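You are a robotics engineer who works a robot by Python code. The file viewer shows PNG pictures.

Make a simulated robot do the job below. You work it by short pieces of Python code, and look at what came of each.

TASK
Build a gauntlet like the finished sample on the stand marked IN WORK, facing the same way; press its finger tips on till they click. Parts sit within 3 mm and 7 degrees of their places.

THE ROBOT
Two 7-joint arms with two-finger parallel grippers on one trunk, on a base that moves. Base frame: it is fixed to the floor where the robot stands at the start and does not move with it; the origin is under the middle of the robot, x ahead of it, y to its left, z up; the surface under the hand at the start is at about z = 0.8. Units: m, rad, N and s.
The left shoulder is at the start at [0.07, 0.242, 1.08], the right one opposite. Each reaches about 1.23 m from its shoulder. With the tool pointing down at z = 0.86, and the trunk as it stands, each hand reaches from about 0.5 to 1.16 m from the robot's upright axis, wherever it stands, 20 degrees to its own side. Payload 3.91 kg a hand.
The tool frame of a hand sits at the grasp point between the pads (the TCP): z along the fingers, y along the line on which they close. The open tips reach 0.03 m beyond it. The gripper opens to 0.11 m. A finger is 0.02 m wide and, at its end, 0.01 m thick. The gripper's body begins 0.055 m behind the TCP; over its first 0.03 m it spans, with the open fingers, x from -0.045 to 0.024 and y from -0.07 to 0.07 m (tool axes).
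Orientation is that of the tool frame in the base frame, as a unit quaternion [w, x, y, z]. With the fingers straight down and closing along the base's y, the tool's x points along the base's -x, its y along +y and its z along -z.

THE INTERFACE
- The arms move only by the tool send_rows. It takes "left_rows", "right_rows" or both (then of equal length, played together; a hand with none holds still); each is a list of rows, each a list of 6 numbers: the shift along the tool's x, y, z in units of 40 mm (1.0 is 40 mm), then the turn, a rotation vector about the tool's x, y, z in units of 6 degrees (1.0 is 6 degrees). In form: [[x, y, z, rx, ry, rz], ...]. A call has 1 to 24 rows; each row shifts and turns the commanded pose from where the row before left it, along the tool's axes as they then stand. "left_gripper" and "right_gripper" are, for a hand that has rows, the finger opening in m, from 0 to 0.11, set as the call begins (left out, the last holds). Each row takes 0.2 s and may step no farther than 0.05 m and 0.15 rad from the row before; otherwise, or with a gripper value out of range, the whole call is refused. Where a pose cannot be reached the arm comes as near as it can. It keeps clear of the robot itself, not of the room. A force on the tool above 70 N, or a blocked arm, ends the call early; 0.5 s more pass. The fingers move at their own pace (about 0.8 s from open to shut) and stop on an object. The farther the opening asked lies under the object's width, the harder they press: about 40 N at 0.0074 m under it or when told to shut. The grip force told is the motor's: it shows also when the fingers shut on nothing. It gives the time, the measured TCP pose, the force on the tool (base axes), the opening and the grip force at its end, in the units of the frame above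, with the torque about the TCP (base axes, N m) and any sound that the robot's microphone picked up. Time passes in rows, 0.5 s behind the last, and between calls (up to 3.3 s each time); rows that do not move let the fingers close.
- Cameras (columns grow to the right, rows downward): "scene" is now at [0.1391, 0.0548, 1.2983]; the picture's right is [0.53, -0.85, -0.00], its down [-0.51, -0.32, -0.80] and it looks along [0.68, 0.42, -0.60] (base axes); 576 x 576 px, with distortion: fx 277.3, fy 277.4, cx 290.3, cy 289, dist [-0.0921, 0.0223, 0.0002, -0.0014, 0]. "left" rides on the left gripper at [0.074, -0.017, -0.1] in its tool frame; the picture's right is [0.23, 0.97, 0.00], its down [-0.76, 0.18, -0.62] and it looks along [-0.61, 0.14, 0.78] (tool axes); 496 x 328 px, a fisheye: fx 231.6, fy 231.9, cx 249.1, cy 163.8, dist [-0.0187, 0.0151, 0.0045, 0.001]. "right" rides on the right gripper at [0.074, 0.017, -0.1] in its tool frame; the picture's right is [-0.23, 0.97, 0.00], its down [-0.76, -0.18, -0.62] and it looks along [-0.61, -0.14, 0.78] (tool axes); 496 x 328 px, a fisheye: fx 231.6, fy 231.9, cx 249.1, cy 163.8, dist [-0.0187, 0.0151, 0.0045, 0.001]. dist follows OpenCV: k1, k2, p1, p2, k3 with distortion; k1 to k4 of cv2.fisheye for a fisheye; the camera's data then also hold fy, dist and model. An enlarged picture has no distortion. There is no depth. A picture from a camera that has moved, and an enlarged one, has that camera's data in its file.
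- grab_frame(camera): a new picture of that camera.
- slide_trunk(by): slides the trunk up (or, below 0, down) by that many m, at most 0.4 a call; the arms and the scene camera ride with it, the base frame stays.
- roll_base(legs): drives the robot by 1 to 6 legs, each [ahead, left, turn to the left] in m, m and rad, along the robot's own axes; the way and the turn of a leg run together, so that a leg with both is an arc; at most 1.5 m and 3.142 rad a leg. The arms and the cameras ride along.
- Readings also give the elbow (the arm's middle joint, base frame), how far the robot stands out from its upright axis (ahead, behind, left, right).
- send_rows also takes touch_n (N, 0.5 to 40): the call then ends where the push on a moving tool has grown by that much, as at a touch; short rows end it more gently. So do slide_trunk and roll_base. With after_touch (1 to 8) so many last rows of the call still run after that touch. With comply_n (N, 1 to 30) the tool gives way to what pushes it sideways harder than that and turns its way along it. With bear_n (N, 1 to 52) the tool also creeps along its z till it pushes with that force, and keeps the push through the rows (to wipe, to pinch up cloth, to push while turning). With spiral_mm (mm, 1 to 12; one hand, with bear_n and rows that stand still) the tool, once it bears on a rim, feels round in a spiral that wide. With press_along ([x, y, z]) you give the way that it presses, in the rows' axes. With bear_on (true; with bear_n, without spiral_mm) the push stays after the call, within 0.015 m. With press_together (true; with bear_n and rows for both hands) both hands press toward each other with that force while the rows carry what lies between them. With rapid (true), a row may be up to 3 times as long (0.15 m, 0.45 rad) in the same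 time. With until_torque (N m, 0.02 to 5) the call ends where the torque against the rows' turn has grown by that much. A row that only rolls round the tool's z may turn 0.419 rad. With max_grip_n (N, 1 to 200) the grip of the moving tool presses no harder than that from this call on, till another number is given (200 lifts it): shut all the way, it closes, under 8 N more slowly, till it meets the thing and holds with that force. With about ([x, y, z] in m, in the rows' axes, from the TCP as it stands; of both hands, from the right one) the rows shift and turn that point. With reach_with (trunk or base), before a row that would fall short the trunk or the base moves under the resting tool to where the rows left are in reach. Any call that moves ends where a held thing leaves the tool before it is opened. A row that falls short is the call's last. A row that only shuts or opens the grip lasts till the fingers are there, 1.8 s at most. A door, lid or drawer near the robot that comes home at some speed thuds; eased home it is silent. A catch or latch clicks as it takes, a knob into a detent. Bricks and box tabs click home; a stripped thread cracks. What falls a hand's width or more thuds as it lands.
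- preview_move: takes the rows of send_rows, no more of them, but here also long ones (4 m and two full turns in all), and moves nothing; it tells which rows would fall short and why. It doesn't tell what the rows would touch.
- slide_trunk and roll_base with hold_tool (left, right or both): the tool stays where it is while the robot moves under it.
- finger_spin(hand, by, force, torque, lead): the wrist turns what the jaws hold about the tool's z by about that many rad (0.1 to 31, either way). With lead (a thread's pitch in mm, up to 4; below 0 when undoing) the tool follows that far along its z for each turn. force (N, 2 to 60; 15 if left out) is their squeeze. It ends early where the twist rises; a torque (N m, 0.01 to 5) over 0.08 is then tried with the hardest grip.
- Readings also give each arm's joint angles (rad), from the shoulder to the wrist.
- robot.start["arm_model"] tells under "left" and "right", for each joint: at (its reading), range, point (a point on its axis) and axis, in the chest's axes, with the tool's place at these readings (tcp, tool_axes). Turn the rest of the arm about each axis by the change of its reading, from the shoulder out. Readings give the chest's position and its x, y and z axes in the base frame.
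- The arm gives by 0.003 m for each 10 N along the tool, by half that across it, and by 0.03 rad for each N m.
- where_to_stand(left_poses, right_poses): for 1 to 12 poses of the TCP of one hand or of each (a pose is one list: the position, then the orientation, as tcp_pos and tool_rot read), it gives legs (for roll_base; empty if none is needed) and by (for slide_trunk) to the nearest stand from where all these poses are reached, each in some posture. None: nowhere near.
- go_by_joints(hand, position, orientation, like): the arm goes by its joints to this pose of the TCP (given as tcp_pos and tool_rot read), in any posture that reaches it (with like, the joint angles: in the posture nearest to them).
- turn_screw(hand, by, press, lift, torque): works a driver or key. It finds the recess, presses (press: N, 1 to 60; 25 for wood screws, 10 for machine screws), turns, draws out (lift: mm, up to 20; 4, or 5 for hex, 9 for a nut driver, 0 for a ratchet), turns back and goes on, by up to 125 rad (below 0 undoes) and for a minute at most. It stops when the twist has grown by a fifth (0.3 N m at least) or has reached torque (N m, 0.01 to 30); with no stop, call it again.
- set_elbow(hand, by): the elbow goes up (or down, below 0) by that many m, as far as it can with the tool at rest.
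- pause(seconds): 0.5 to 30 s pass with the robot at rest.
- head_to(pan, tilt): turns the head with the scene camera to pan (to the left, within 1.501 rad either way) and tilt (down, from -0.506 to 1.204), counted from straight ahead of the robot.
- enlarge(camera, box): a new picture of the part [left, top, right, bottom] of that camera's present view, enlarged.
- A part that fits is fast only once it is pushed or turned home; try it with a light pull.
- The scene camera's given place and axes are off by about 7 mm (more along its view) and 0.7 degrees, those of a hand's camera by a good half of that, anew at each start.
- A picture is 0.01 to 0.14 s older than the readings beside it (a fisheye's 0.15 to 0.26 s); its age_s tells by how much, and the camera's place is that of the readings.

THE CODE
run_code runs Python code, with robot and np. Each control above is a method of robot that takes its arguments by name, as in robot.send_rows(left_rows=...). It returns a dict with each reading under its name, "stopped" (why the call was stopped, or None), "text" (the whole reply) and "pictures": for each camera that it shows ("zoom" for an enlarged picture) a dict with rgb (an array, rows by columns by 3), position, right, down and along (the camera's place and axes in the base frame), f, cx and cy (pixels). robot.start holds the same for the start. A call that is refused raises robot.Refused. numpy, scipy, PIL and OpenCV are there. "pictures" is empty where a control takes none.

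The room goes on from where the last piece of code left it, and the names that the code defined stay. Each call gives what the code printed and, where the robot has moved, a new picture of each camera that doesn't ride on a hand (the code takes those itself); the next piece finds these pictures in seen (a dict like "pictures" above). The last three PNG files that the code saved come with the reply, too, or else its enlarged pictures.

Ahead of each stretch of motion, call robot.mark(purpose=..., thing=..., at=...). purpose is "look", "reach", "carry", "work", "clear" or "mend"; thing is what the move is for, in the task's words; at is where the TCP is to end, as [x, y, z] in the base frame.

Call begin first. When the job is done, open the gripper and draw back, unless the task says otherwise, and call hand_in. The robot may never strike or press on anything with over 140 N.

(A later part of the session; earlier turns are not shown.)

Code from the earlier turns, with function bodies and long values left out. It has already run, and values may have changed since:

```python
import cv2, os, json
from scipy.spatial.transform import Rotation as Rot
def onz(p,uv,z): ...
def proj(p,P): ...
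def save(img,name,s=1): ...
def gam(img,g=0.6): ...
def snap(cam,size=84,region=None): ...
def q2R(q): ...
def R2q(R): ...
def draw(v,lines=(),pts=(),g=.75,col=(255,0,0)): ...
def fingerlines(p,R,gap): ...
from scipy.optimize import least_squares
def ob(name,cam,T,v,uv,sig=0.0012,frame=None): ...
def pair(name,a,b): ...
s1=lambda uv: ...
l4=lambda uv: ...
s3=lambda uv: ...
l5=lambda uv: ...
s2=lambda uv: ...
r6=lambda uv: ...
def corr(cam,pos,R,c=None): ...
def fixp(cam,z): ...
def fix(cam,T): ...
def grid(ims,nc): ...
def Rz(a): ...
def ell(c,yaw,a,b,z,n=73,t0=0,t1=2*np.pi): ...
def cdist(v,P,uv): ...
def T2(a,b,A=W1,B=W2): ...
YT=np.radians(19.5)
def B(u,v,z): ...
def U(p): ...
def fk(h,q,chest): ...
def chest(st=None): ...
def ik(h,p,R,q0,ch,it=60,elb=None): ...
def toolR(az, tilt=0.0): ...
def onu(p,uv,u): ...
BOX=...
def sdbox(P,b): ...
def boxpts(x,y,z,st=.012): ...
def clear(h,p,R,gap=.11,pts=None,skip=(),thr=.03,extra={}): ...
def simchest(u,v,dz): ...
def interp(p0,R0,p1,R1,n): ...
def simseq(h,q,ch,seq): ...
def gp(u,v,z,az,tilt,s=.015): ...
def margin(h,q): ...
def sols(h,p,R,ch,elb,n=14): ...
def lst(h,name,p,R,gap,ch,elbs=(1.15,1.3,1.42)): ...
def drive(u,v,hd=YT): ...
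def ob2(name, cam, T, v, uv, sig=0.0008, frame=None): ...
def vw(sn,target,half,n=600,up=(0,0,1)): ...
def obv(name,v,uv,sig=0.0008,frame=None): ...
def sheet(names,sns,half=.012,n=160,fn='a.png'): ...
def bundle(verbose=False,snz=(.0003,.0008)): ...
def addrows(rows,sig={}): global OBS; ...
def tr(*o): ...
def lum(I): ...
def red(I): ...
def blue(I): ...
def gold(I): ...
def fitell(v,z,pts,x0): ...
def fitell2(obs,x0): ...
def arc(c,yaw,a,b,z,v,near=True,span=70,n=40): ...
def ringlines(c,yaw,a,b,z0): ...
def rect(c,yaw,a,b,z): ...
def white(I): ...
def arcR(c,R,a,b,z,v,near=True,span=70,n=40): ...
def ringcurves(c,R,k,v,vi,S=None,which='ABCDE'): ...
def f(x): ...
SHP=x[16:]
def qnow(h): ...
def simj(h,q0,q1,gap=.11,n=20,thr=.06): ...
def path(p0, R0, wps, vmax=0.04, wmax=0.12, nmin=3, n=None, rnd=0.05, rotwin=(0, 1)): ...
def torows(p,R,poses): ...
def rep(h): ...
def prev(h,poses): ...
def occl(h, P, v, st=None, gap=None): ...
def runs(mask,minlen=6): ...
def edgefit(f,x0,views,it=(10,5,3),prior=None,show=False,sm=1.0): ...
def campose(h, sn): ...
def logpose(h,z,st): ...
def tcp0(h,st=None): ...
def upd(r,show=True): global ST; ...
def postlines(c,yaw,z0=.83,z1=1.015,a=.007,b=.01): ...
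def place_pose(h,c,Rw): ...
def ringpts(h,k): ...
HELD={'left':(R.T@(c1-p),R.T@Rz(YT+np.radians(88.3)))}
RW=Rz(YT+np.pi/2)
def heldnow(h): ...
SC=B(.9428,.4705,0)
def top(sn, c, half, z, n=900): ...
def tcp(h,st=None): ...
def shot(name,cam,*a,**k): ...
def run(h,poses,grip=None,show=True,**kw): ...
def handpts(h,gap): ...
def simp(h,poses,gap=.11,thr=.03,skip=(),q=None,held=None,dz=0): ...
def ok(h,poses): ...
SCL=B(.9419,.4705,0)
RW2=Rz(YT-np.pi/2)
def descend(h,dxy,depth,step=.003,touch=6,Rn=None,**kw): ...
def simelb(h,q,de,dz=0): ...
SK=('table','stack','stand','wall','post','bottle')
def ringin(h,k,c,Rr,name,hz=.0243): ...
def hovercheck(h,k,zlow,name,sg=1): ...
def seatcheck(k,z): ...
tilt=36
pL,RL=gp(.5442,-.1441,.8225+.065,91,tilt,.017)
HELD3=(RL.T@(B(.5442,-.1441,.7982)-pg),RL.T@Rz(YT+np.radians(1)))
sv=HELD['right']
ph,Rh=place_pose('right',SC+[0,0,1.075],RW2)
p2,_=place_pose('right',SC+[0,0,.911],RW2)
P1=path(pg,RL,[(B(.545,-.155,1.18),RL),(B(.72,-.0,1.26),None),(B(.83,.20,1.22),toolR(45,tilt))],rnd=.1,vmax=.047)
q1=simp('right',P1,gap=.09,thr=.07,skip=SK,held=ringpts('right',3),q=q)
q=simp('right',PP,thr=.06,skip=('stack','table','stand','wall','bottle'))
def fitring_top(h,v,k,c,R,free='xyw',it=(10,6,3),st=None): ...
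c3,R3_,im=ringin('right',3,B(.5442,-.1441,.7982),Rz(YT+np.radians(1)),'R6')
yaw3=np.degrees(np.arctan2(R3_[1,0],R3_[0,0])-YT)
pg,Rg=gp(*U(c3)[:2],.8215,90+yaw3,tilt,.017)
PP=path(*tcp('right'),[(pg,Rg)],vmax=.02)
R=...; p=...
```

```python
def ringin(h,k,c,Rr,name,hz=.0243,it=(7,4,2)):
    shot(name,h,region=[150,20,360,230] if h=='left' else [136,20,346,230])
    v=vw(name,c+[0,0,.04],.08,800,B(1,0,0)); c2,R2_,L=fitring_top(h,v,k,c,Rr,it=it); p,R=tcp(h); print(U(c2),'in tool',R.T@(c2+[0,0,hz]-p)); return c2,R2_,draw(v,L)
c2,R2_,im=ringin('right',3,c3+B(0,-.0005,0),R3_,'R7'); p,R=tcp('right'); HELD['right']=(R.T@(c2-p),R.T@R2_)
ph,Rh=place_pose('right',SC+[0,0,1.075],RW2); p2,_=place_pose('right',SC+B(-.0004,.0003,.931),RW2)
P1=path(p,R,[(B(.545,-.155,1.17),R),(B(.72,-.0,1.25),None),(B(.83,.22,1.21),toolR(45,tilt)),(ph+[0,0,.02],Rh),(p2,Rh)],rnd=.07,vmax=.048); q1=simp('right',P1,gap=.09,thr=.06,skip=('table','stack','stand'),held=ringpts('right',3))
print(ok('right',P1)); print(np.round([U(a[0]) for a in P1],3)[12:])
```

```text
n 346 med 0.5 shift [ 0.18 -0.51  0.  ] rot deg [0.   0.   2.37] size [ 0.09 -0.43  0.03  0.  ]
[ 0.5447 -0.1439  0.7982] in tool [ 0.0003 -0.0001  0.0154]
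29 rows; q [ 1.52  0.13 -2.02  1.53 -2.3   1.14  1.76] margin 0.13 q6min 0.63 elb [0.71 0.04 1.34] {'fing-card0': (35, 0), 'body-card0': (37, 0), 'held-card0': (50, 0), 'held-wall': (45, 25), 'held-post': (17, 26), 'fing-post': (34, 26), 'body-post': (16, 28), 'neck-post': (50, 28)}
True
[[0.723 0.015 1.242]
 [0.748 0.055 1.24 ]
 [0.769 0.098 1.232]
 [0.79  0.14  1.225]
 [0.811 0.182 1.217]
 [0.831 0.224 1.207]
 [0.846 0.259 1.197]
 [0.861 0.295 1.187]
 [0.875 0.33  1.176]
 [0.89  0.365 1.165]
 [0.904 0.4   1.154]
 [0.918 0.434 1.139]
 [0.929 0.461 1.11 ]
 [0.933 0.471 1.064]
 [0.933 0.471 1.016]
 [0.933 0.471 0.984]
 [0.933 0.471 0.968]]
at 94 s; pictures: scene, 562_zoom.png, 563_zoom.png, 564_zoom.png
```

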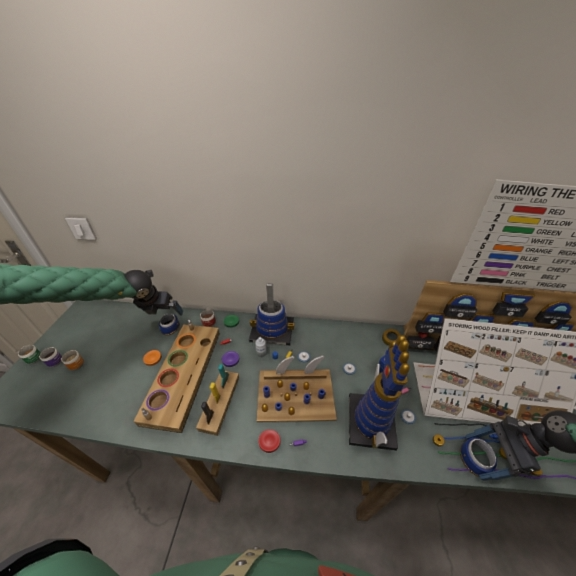

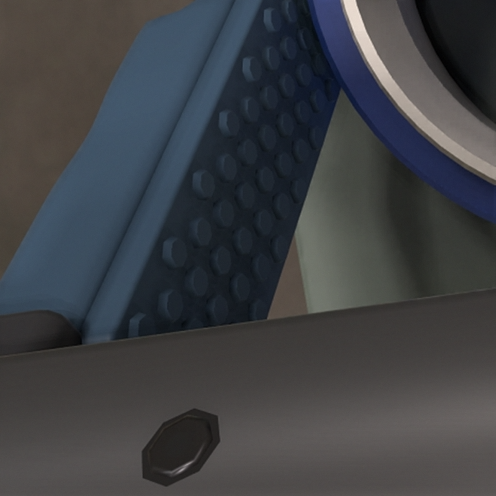

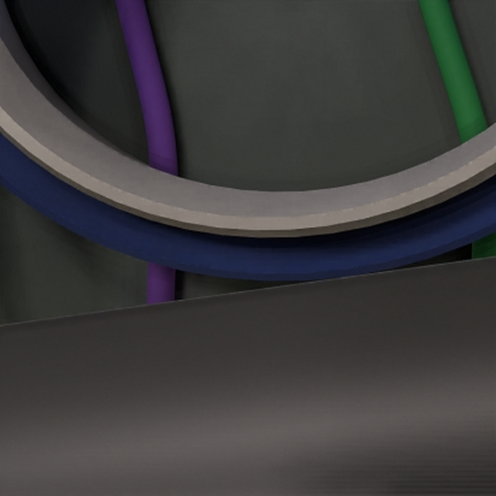

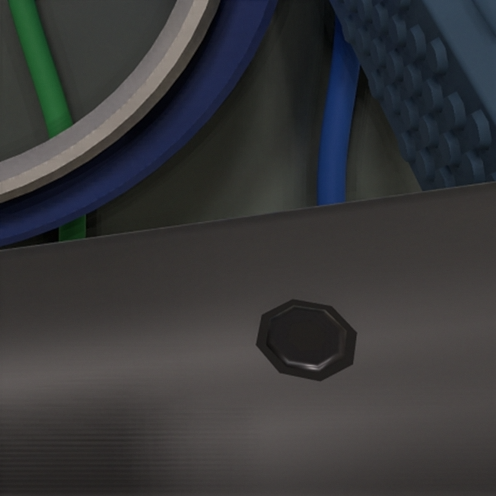

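```python
def fitring_top(h,v,k,c,R,free='xyw',it=(10,6,3),st=None):
    a=SHP[0]-k*SHP[2];b=SHP[1]-k*SHP[3]+k*.0002; t=np.linspace(0,2*np.pi,240); m=np.array([1,1,'z' in free,'r' in free,'r' in free,1,1,1,1,1.])
    def cur(x):
        x=x*m; RR=Rot.from_rotvec(x[3:6]).as_matrix()@R; cc=c+x[:3]
        E=lambda a_,b_,z:np.c_[a_*np.cos(t),b_*np.sin(t),np.full(len(t),z)]@RR.T+cc
        return [E(a-SHP[9]+x[6],b-.9*SHP[9]+x[7],SHP[10]),E(a-SHP[5]+x[8]+x[6],b-.9*SHP[5]+x[8]+x[7],SHP[6]),E(a-SHP[7]+x[9]+x[6],b-.9*SHP[7]+x[9]+x[7],SHP[8])]
    C=cur(np.zeros(10)); n=v['rgb'].shape[0]; sel=[]
    for i,P in enumerate(C):
        uv=proj(v,P); ok_=(uv>12).all(1)&(uv<n-12).all(1)
        if h: ok_&=~occl(h,P,v,st)
        out=P-P.mean(0); out/=np.linalg.norm(out,axis=1,keepdims=True); d=v['position']-P; d/=np.linalg.norm(d,axis=1,keepdims=True); fac=(out*d).sum(1)
        if i==0: ok_&=(fac>-.02)|(fac<-.27)
        if i==1: ok_&=(fac<-.1)&(fac>-.5)
        if i==2: ok_&=fac>-.1
        sel+=[(i,r) for r in runs(ok_)]
    def f(x):
        C=cur(x); return [(C[i][r],[white,blue,blue][i],[1,-1,1][i],[0],C[i].mean(0)) for i,r in sel]
    sg=np.array([1,1,.002,.03,.03,1,.0006,.0006,.0005,.0005])
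    x=edgefit(f,np.zeros(10),[v],it=it,prior=lambda x:x/sg*.7,show=True)*m
    print('shift',np.round(U(x[:3])*1000,2),'rot deg',np.round(np.degrees(U(x[3:6])),2),'size',np.round(x[6:]*1000,2))
    return c+x[:3],Rot.from_rotvec(x[3:6]).as_matrix()@R,[q[0] for q in f(x)]
c2,R2_,im=ringin('right',3,c3+B(0,-.0005,0),R3_,'R7'); p,R=tcp('right'); HELD['right']=(R.T@(c2-p),R.T@R2_)
ph,Rh=place_pose('right',SC+[0,0,1.065],RW2); p2,_=place_pose('right',SC+B(-.0004,.0003,.931),RW2)
P1=path(p,R,[(B(.545,-.155,1.15),R),(B(.72,-.0,1.24),None),(B(.83,.22,1.2),toolR(45,tilt)),(ph,Rh)],rnd=.1,vmax=.0495); q1=simp('right',P1,gap=.09,thr=.06,skip=('table','stack','stand'),held=ringpts('right',3))
if len(P1)<=24 and ok('right',P1):
    robot.mark(purpose='carry',thing='fourth forearm ring',at=list(p2-[0,0,.02]))
    run('right',P1); P2=path(*tcp('right'),[(p2,Rh)],vmax=.03); simp('right',P2,gap=.09,thr=.06,skip=('table','stack','stand'),held=ringpts('right',3))
    if ok('right',P2): run('right',P2); c1,R1_,a=hovercheck('right',3,.8778,'R8')
else: save(im,'a.png')
```

```text
n 294 med 0.18 shift [ 0.42 -1.16  0.  ] rot deg [ 0.    0.   -0.08] size [ 0.23  0.33 -0.05  0.  ]
[ 0.5449 -0.1446  0.7982] in tool [-0.0002  0.0001  0.0151]
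25 rows; q [ 1.66  0.19 -1.92  1.63 -2.17  1.21  1.65] margin 0.13 q6min 0.63 elb [0.71 0.01 1.42] {'fing-card0': (35, 0), 'body-card0': (37, 0), 'held-card0': (50, 0), 'held-post': (49, 23), 'fing-post': (57, 23), 'held-wall': (45, 24)}
at 94 s; pictures: a.png
```

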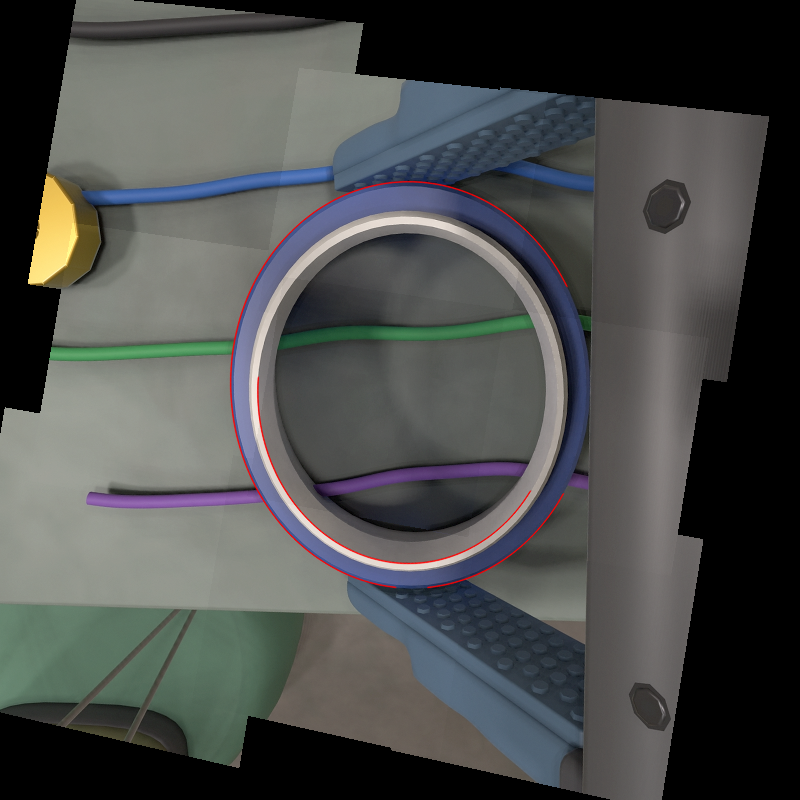

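```python
P1=path(p,R,[(B(.545,-.155,1.15),R),(B(.72,-.0,1.24),None),(B(.83,.22,1.2),toolR(45,tilt)),(ph,Rh)],rnd=.1,vmax=.0495,wmax=.14); q1=simp('right',P1,gap=.09,thr=.06,skip=('table','stack','stand'),held=ringpts('right',3))
if len(P1)<=24 and ok('right',P1):
    robot.mark(purpose='carry',thing='fourth forearm ring',at=list(p2-[0,0,.02]))
    run('right',P1); P2=path(*tcp('right'),[(p2,Rh)],vmax=.03); simp('right',P2,gap=.09,thr=.06,skip=('table','stack','stand'),held=ringpts('right',3))
    if ok('right',P2): run('right',P2); c1,R1_,a=hovercheck('right',3,.8778,'R8')
```

```text
24 rows; q [ 1.66  0.19 -1.93  1.63 -2.17  1.21  1.65] margin 0.13 q6min 0.63 elb [0.71 0.01 1.42] {'fing-card0': (35, 0), 'body-card0': (38, 0), 'held-card0': (50, 0), 'held-post': (49, 22), 'fing-post': (57, 22), 'held-wall': (45, 23)}
t 100.3 stopped: None | []
right U [0.9337 0.4715 1.1023] F [-1.1 -1.   0.2] T [0.   0.01 0.01] gap 0.0892 23.0 q [ 1.54  0.24 -1.76  1.67 -2.26  1.34  1.57] elb [ 0.71 -0.01  1.36]
   err mm [-0.4  0.9  0.6] mrad [-3.   2.1  1.7] dev [[0.9, -0.4, -0.5], [-1.3, 1.3, 1.1], [0.4, -0.9, -0.6]]
7 rows; q [ 1.4   0.2  -1.85  1.55 -2.41  1.22  1.62] margin 0.46 q6min 1.22 elb [0.71 0.01 1.28] {'fing-post': (35, 2), 'held-wall': (46, 0), 'held-post': (17, 4), 'body-post': (15, 6), 'fore-sampleH': (39, 6), 'neck-post': (50, 6)}
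t 102.2 stopped: None | []
right U [0.9323 0.4715 0.9673] F [-0.3  0.6 -0.7] T [ 0.01 -0.03 -0.03] gap 0.0892 23.3 q [ 1.4   0.21 -1.84  1.58 -2.42  1.23  1.64] elb [0.7  0.   1.28]
   err mm [-1.4  0.6 -0.3] mrad [ 3.1 -1.7  2.1] dev [[-0.6, 0.0, -1.4], [-0.8, 0.6, 1.1], [1.4, -0.6, 0.3]]
n 279 med 0.21 shift [-0.15 -0.03  0.  ] rot deg [ 0.    0.   -0.02] size [ 0.21  0.28 -0.07  0.  ]
held [0.9409 0.4715 0.9307]
at 102 s; pictures: scene, a.png
```

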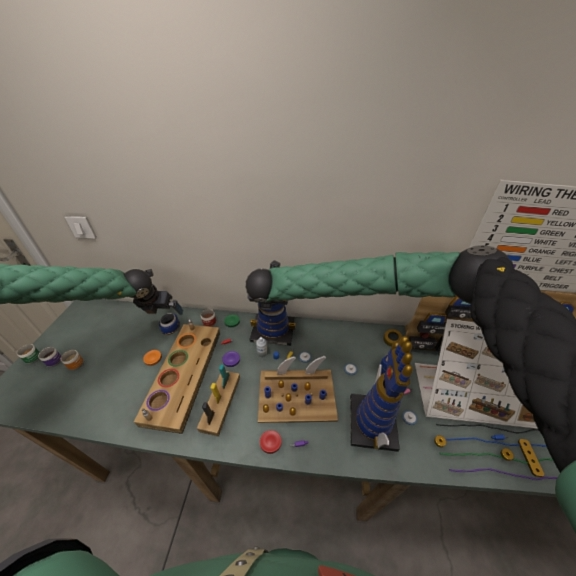

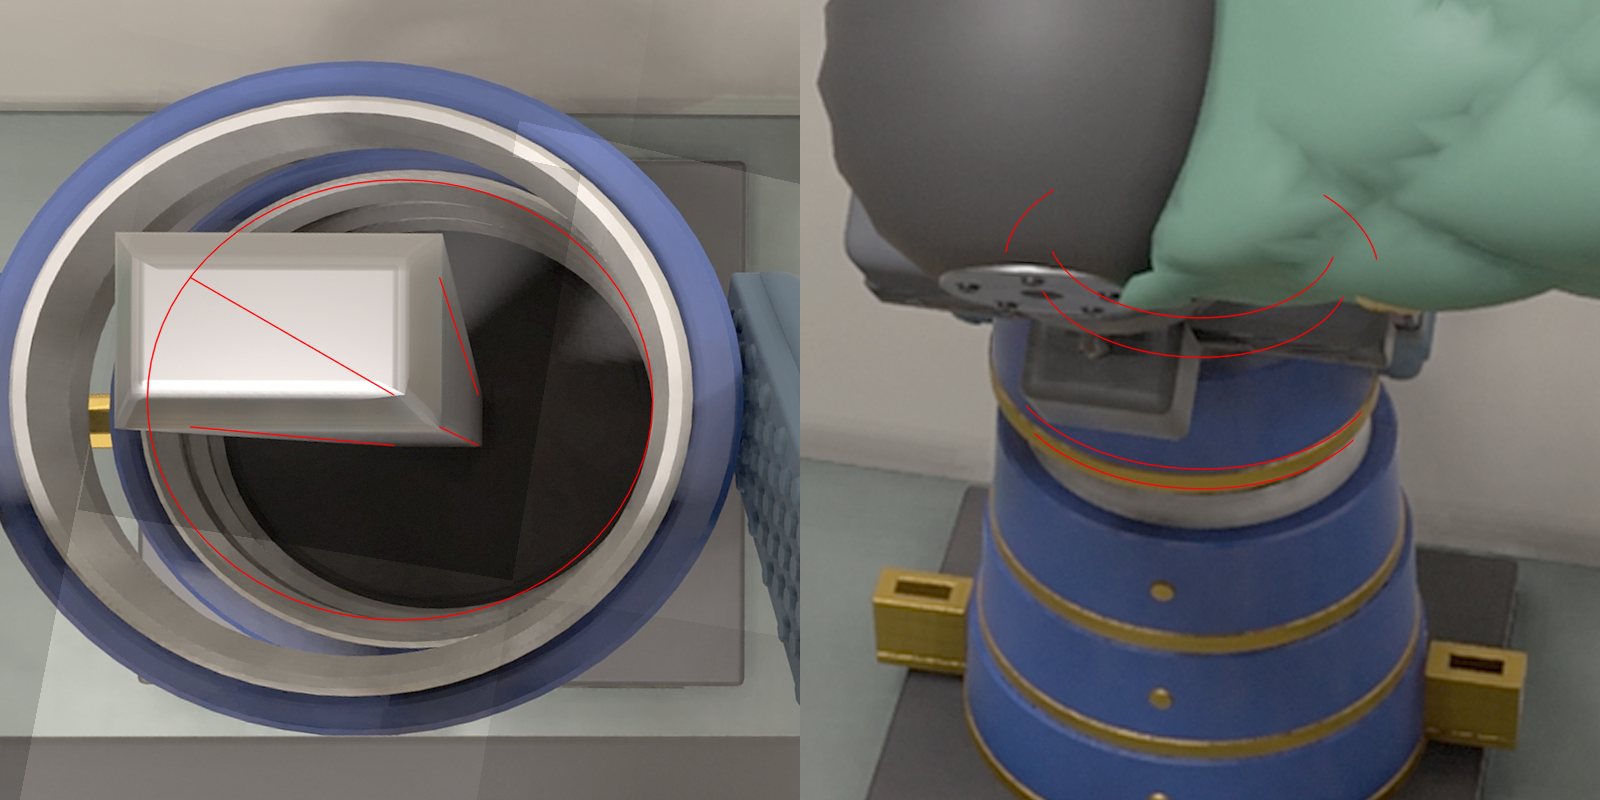

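```python
r=descend('right',(.001,-.0014),.024); print(U(heldnow('right')[0])); seatcheck(3,.911)
print(clear('right',*tcp('right'),.09,fk('right',qnow('right'),chest())[2],thr=.06))
```

```text
t 104.4 stopped: stopped in row 9 (right hand): the force on the tool changed by as much as was asked; the commanded pose now lies on the row's line, as far along as the tool got | ["stopped in row 9 (right hand): the force on the tool changed by as much as was asked; the commanded pose now lies on the row's line, as far along as the tool got"]
right U [0.933  0.4708 0.9514] F [-0.2  0.5 -0.1] T [-0.04  0.03 -0.01] gap 0.0892 22.7 q [ 1.39  0.21 -1.86  1.56 -2.44  1.22  1.65] elb [0.7  0.01 1.28]
   err mm [-0.4  0.8  8.1] mrad [-1.7 -1.5  1.7] dev [[0.5, 0.4, -0.3], [-0.5, -0.4, 0.3]]
[0.9417 0.4708 0.9148]
{'fing-post': 35, 'fing-stack': -1, 'body-post': 16, 'body-stack': 54, 'cam-post': 46, 'neck-post': 44, 'fore-sampleH': 31, 'fore-sampleT': 58}
at 104 s; pictures: scene, a.png
```

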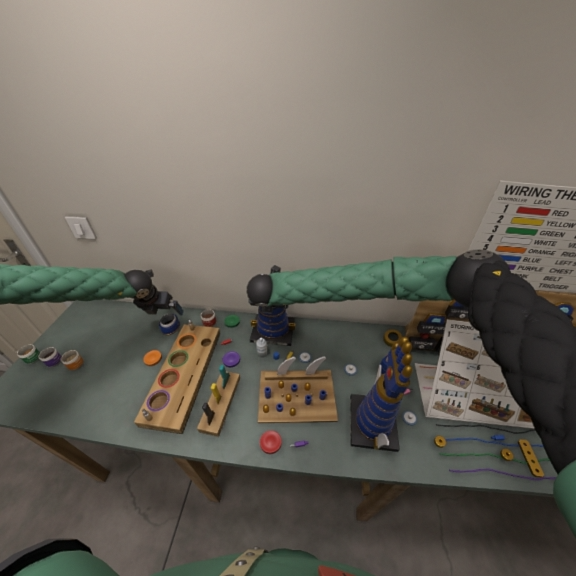

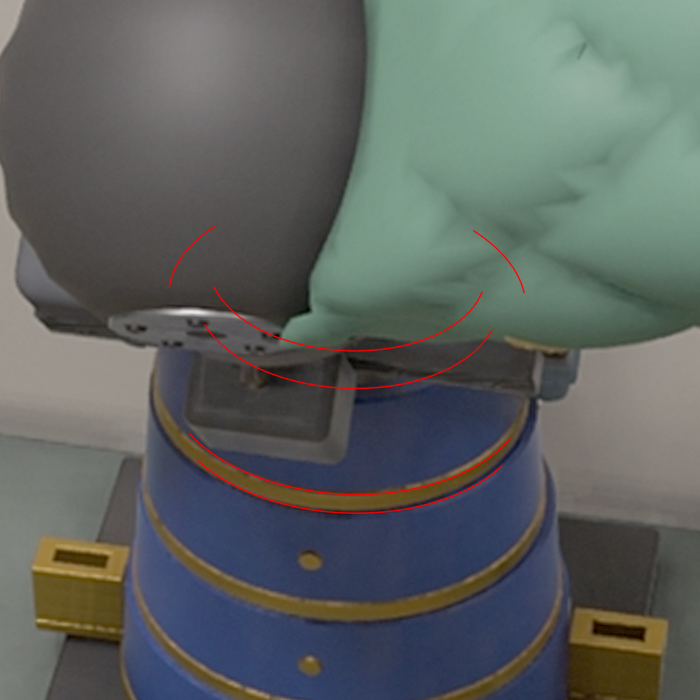

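```python
BOX['stack']=(.89,.995,.41,.53,.8,.955)
p,R=tcp('right')
pL,RL=gp(.5585,-.2963,.8305+.06,-1,0,0)
PP=path(p,R,[(p-R[:,2]*.11,R),(B(.82,.30,1.18),None),(B(.72,.0,1.24),None),(B(.55,-.29,1.15),RL),(pL,RL)],rnd=.1,vmax=.0495); q=simp('right',PP,thr=.06,skip=('stack','table','stand','wall','bottle'))
simp('right',path(pL,RL,[(pL-[0,0,.06],RL)]),gap=.05,q=q,thr=.05); print(ok('right',PP))
```

```text
27 rows; q [ 1.47  1.62 -2.13  2.02 -1.89  0.98  0.51] margin 0.2 q6min 0.98 elb [ 0.18 -0.46  1.37] {'fing-post': (45, 0), 'body-post': (26, 0), 'cam-post': (59, 0), 'neck-post': (58, 0), 'fore-sampleH': (35, 0), 'cam-card2': (41, 25), 'cam-card1': (50, 26)}
3 rows; q [ 1.42  1.54 -2.2   1.94 -1.92  0.86  0.56] margin 0.37 q6min 0.86 elb [ 0.22 -0.46  1.36] {'fing-table': (0, 2), 'cam-card1': (11, 2), 'cam-card2': (41, 0)}
True
at 104 s; pictures: scene
```

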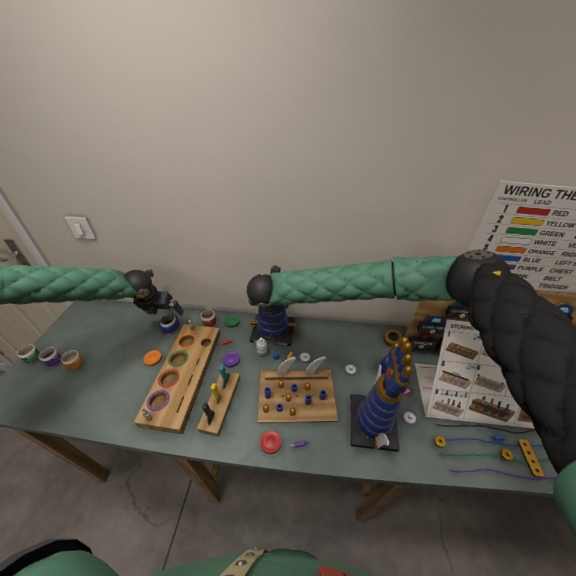

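```python
pL=pL+[0,0,.03]
PP=path(p,R,[(p-R[:,2]*.10,R),(B(.80,.28,1.17),None),(B(.71,.0,1.235),None),(B(.55,-.28,1.11),RL),(pL,RL)],rnd=.12,vmax=.0498,wmax=.14,n=24); q=simp('right',PP,thr=.06,skip=('stack','table','stand','wall','bottle'))
print(max(np.linalg.norm(b[0]-a[0]) for a,b in zip(PP,PP[1:])))
if max(np.linalg.norm(b[0]-a[0]) for a,b in zip(PP,PP[1:]))<.0499 and ok('right',PP):
    robot.mark(purpose='clear',thing='fourth forearm ring',at=list(p-R[:,2]*.1))
    run('right',[(p,R)],grip=.106,show=False)
    robot.mark(purpose='reach',thing='knuckle plate',at=list(pL))
    run('right',PP)
    seatcheck(3,.911); os.replace('a.png','b.png')
    c4,R4_,im=ringin('left',4,B(.9112,.8646,.7982),Rz(YT+np.radians(1.2)),'L12'); save(im,'a.png')
```

```text
24 rows; q [ 1.49  1.66 -2.08  2.05 -1.87  1.05  0.49] margin 0.18 q6min 1.05 elb [ 0.16 -0.46  1.37] {'fing-post': (43, 2), 'body-post': (26, 0), 'cam-post': (59, 0), 'neck-post': (59, 0), 'fore-sampleH': (35, 0), 'cam-card2': (41, 22)}
0.051883153860469454
at 104 s; pictures: none, as the robot has not moved
```

```python
def path(p0,R0,wps,vmax=.045,wmax=.13,nmin=3,n=None,rnd=.05):
    P=[np.array(p0,float)]+[np.array(w[0],float) for w in wps]; pts=[P[0]]; mark=[0]
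    for i in range(1,len(P)-1):
        a=P[i-1]-P[i];b=P[i+1]-P[i];la,lb=np.linalg.norm(a),np.linalg.norm(b)
        ra=min(rnd,la*.5);rb=min(rnd,lb*.5); A=P[i]+a/max(la,1e-9)*ra;Bq=P[i]+b/max(lb,1e-9)*rb
        for t in np.linspace(0,1,11): pts.append((1-t)**2*A+2*t*(1-t)*P[i]+t*t*Bq)
        mark.append(len(pts)-6)
    pts.append(P[-1]);mark.append(len(pts)-1); pts=np.array(pts)
    s=np.r_[0,np.cumsum(np.linalg.norm(np.diff(pts,axis=0),axis=1)+1e-6)]
    ks=[0.];kR=[R0]
    for m,w in zip(mark[1:],wps):
        if w[1] is not None: ks.append(s[m]);kR.append(w[1])
    if ks[-1]<s[-1]: ks.append(s[-1]);kR.append(kR[-1])
    def pose(x):
        i=min(np.searchsorted(ks,x,side='right')-1,len(ks)-2); t=(x-ks[i])/(ks[i+1]-ks[i])
        return np.array([np.interp(x,s,pts[:,j]) for j in range(3)]),kR[i]@Rot.from_rotvec(Rot.from_matrix(kR[i].T@kR[i+1]).as_rotvec()*t).as_matrix()
    xs=np.linspace(0,s[-1],400); ps=[pose(x) for x in xs]
    D=np.array([(np.linalg.norm(b[0]-a[0]),np.linalg.norm(Rot.from_matrix(a[1].T@b[1]).as_rotvec())) for a,b in zip(ps,ps[1:])])
    for vm,wm,ez in[(vmax,wmax,3),(.0495,.146,3),(.0495,.146,2)]:
        c=np.r_[0,np.cumsum(np.maximum(np.maximum(D[:,0]/vm,D[:,1]/wm),1e-9))]
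        m=max(nmin,1)
        while True:
            w=np.minimum(1,np.minimum(np.arange(1,m+1),np.arange(m,0,-1))/ez)
            if w.max()/w.sum()*c[-1]<=1: break
            m+=1
        if m<=24: break
    cum=np.cumsum(w)/w.sum()*c[-1]
    return [pose(np.interp(v,c,xs)) for v in cum]
PP=path(p,R,[(p-R[:,2]*.10,R),(B(.80,.28,1.17),None),(B(.71,.0,1.235),None),(B(.55,-.28,1.11),RL),(pL,RL)],rnd=.12); q=simp('right',PP,thr=.06,skip=('stack','table','stand','wall','bottle'))
if len(PP)<=25 and ok('right',PP):
    robot.mark(purpose='clear',thing='fourth forearm ring',at=list(p-R[:,2]*.1))
    run('right',[(p,R)],grip=.106,show=False)
    robot.mark(purpose='reach',thing='knuckle plate',at=list(pL))
    run('right',PP[:24] if len(PP)<=24 else PP[:23]+[PP[-1]] if np.linalg.norm(PP[22][0]-PP[-1][0])<.048 else PP[:24])
    seatcheck(3,.911); os.replace('a.png','b.png')
    c4,R4_,im=ringin('left',4,B(.9112,.8646,.7982),Rz(YT+np.radians(1.2)),'L12'); save(im,'a.png')
```

```text
25 rows; q [ 1.49  1.66 -2.08  2.05 -1.87  1.05  0.49] margin 0.18 q6min 1.05 elb [ 0.16 -0.46  1.37] {'fing-post': (44, 2), 'body-post': (30, 0), 'fore-sampleH': (37, 0), 'fing-sampleH': (59, 12), 'cam-card2': (41, 24)}
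t 111.3 stopped: None | []
right U [ 0.5565 -0.2942  0.944 ] F [0.1 0.2 0.4] T [ 0.01 -0.01  0.03] gap 0.1062 0.1 q [ 1.42  1.7  -1.96  2.1  -1.84  1.1   0.48] elb [ 0.14 -0.46  1.37]
   err mm [-1.   0.1 -0.2] mrad [ 3.6  2.8 -2.4] dev [[-0.4, -0.1, -0.6], [-0.6, 0.2, 0.5], [1.0, -0.1, 0.2]]
n 391 med 0.24 shift [0.48 1.1  0.  ] rot deg [0.   0.   0.22] size [ 0.33  0.37 -0.11  0.16]
[0.9117 0.8657 0.7982] in tool [-0.0256 -0.0016  0.0739]
at 111 s; pictures: scene, b.png, a.png
```

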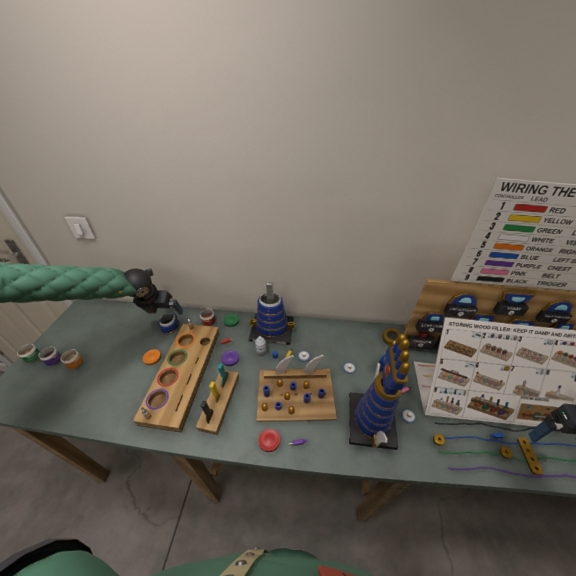

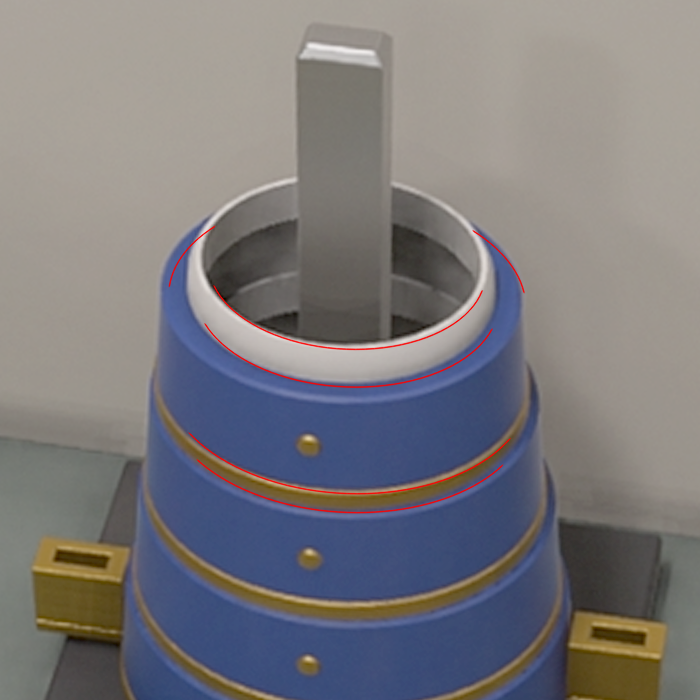

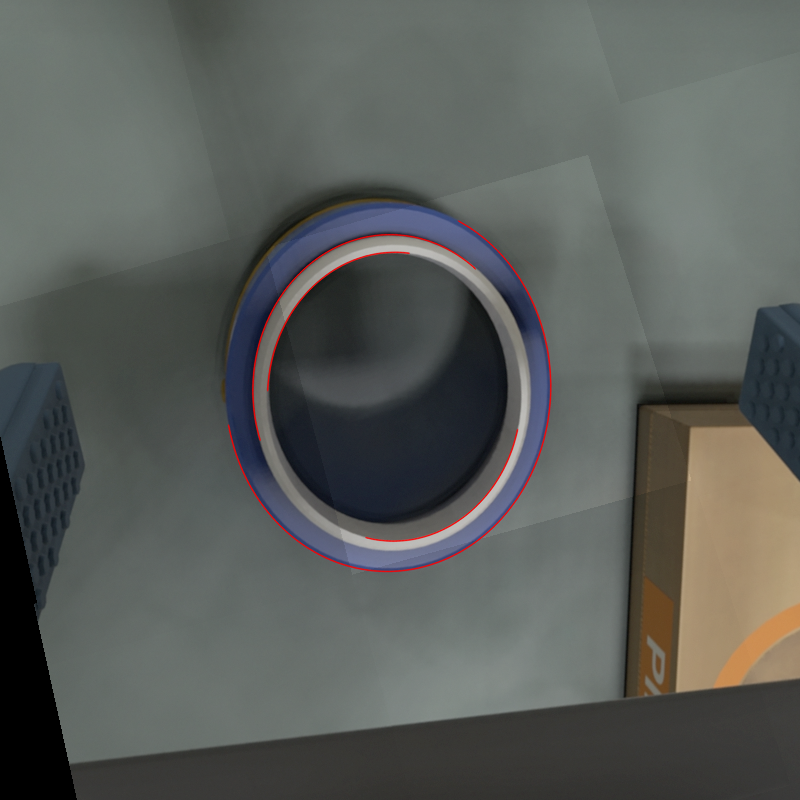

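```python
pg,Rg=gp(.9115,.8652,.8215,1.4,22,.015); PP=path(*tcp('left'),[(pg+[0,0,.03],Rg),(pg,Rg)],vmax=.02); q=simp('left',PP,gap=.086)
robot.mark(purpose='reach',thing='fifth forearm ring',at=list(pg))
if ok('left',PP):
    r=run('left',PP,grip=.086,touch_n=6); p,R=tcp('left')
    if not r['stopped'] and np.linalg.norm(p-pg)<.004:
        run('left',[(p,R)],grip=0.0)
        c2,R2_,im=ringin('left',4,c4,R4_,'L13',it=(10,5,2)); save(im,'a.png'); p,R=tcp('left'); HELD['left']=(R.T@(c2-p),R.T@R2_)
        ph,Rh=place_pose('left',SCL+[0,0,1.07],RW2); p2,_=place_pose('left',SCL+[0,0,.964],RW2)
        P1=path(p,R,[(p+[0,0,.09],R),(B(.89,.70,1.10),None),(ph+[0,0,.02],Rh),(p2,Rh)],rnd=.05,vmax=.04); simp('left',P1+[(p2-[0,0,.02],Rh)],gap=.07,thr=.04,skip=('table','stand'),held=ringpts('left',4))
```

```text
6 rows; q [ 1.45  1.03 -2.15  1.49 -1.92  0.57  0.76] margin 0.41 q6min 0.57 elb [0.47 1.01 1.33] {'fing-block': (7, 5), 'fing-table': (4, 5)}
t 115.2 stopped: None | []
left U [0.9054 0.8647 0.8355] F [-0.2 -0.2 -0.4] T [0.01 0.02 0.02] gap 0.0861 0.1 q [ 1.45  1.04 -2.14  1.51 -1.96  0.58  0.8 ] elb [0.47 1.02 1.33]
   err mm [-0.5 -0.3  0.1] mrad [-0.7 -0.3  2. ] dev [[-1.1, 0.6, 0.9], [0.2, -1.3, -0.8], [0.5, 0.3, -0.1]]
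t 116.3 stopped: None | []
left U [0.9054 0.8639 0.8359] F [ 0.8 -0.3  1.2] T [0.02 0.02 0.03] gap 0.0699 21.9 q [ 1.45  1.04 -2.14  1.52 -1.96  0.59  0.8 ] elb [0.47 1.02 1.33]
   err mm [-0.  -0.8  0.4] mrad [1.  0.1 0.4] dev [[0.2, -0.3, 0.2], [-0.2, -1.3, 0.6], [0.0, 0.8, -0.4]]
n 311 med 0.26 shift [-0.7  -1.44  0.  ] rot deg [0.  0.  0.3] size [ 0.32  0.43 -0.13  0.03]
[0.911  0.8643 0.7982] in tool [ 0.0002 -0.0002  0.0145]
21 rows; q [ 1.52  0.67 -1.94  1.53 -1.27  0.9  -0.87] margin 0.43 q6min 0.59 elb [0.62 0.87 1.35] {'fing-block': (19, 0), 'body-bolt': (39, 0), 'held-block': (30, 0), 'body-wall': (28, 16), 'fing-wall': (35, 16), 'fing-post': (25, 17), 'wrist-wall': (38, 16), 'held-post': (12, 18), 'fing-stack': (-5, 20), 'held-stack': (-11, 20), 'body-post': (14, 20)}
at 116 s; pictures: scene, a.png
```

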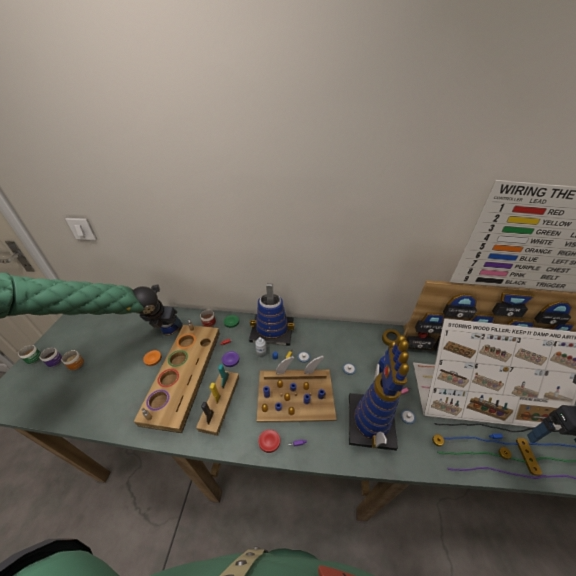

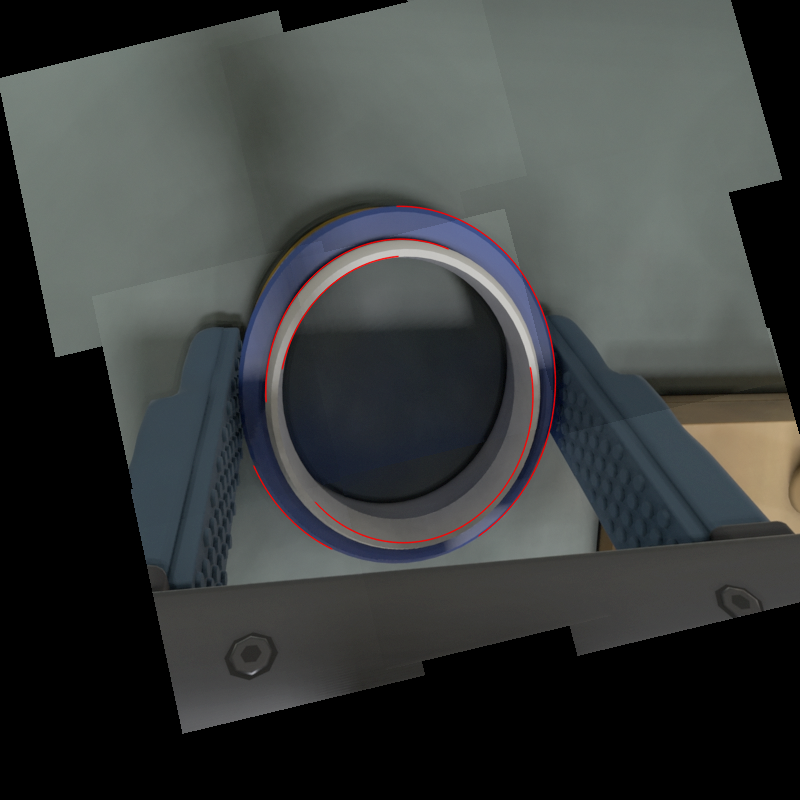

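```python
robot.mark(purpose='carry',thing='fifth forearm ring',at=list(p2-[0,0,.02]))
if ok('left',P1):
    run('left',P1); c1,R1_,a=hovercheck('left',4,.9112,'L14')
```

```text
t 121.1 stopped: None | []
left U [0.9422 0.4763 1.0017] F [-0.1 -0.4 -0.5] T [0.03 0.03 0.02] gap 0.0699 22.8 q [ 1.56  0.7  -1.93  1.58 -1.29  0.91 -0.84] elb [0.61 0.89 1.36]
   err mm [0.5 0.2 0. ] mrad [-0.7 -1.7 -0.3] dev [[1.0, 0.8, 0.3], [-0.5, -0.6, -0.3], [-0.5, -0.2, -0.0]]
n 332 med 0.24 shift [0.01 0.01 0.  ] rot deg [ 0.    0.   -0.52] size [ 0.25  0.45 -0.18  0.02]
held [0.9425 0.4707 0.964 ]
at 121 s; pictures: scene, a.png
```

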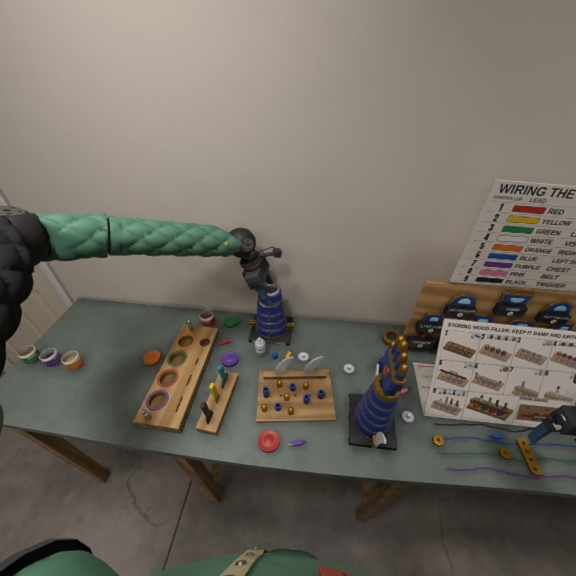

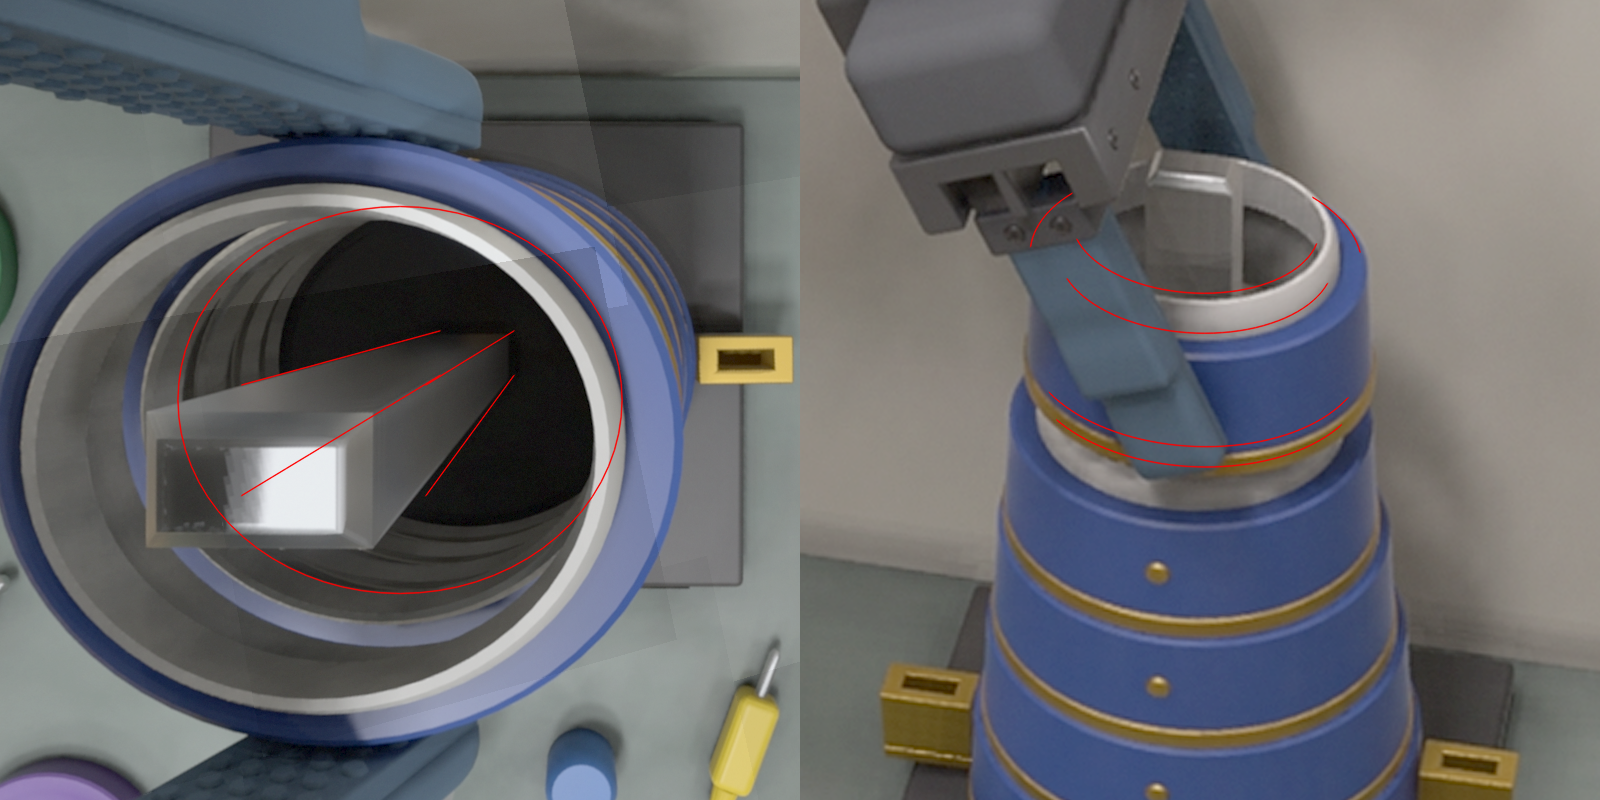

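```python
print('post',U(onz(a,[(146,412),(374,412),(374,548),(146,548)],1.0212)),U(onz(a,(260,480),1.0212)),'foot',U(onz(a,[(508,335),(508,378)],.8215)))
im=cv2.createCLAHE(3,(5,5)).apply(cv2.cvtColor(a['rgb'],cv2.COLOR_RGB2GRAY)); b=dict(a,rgb=np.dstack([im]*3))
cc=B(.9413,.4722,0)
save(draw(b,[ell(cc,YT+np.pi/2,.033,.0289,.9548),ell(cc,YT+np.pi/2,.0364,.0319,.9455),ell(cc,YT+np.pi/2,.0429,.0377,.9445)],g=1)[150:700,80:720],'a.png',1.8)
```

```text
post [[0.9481 0.4826 1.0212]
 [0.9481 0.4622 1.0212]
 [0.936  0.4622 1.0212]
 [0.936  0.4826 1.0212]] [0.942  0.4724 1.0212] foot [[0.9475 0.462  0.8215]
 [0.9359 0.462  0.8215]]
at 121 s; pictures: a.png
```

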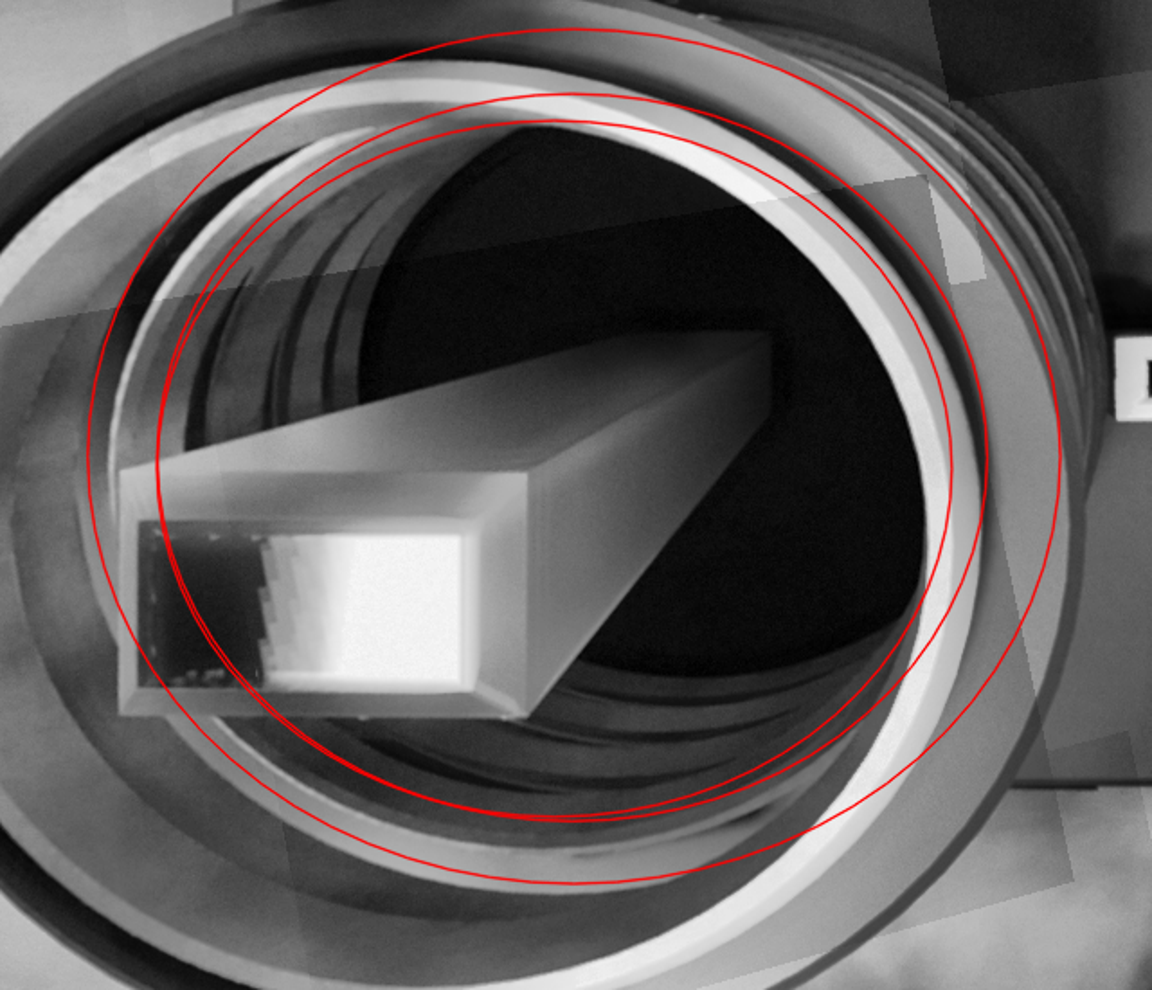

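```python
pts=np.array([(372,133),(300,160),(220,225),(160,310),(128,400),(121,460),(260,756),(340,802),(450,835),(560,845),(680,829),(780,782)])/1.8+[80,150]
s=least_squares(lambda x:cdist(a,ell(x[:2],YT+np.pi/2,x[2],x[3],.9548,300),pts),[*SC[:2],.035,.031],x_scale=.001); print(U([*s.x[:2],0]),s.x[2:],np.round(s.fun,1))
v5=vw('L14',B(.942,.485,.955),.04,800,B(1,0,0)); shot('Tx','scene',[B(.944,.47,.96)],half=.05); v6=vw('Tx',B(.944,.47,.96),.055,800)
save(np.hstack([gam(v5['rgb'],.55),draw(v6,[k_[0] for k_ in ringcurves(SC+[0,0,.9112],RW,3,v6,0,which='ABDE')]+postlines(SC,YT,.99,1.021,.006),g=.6)]),'a.png')
```

```text
[0.941  0.4731 0.    ] [0.0352 0.0311] [ 2.3 -2.  -1.4 -0.1  0.8  1.2 -1.9 -0.2  1.6  0.9 -1.3  0.1]
at 121 s; pictures: a.png
```

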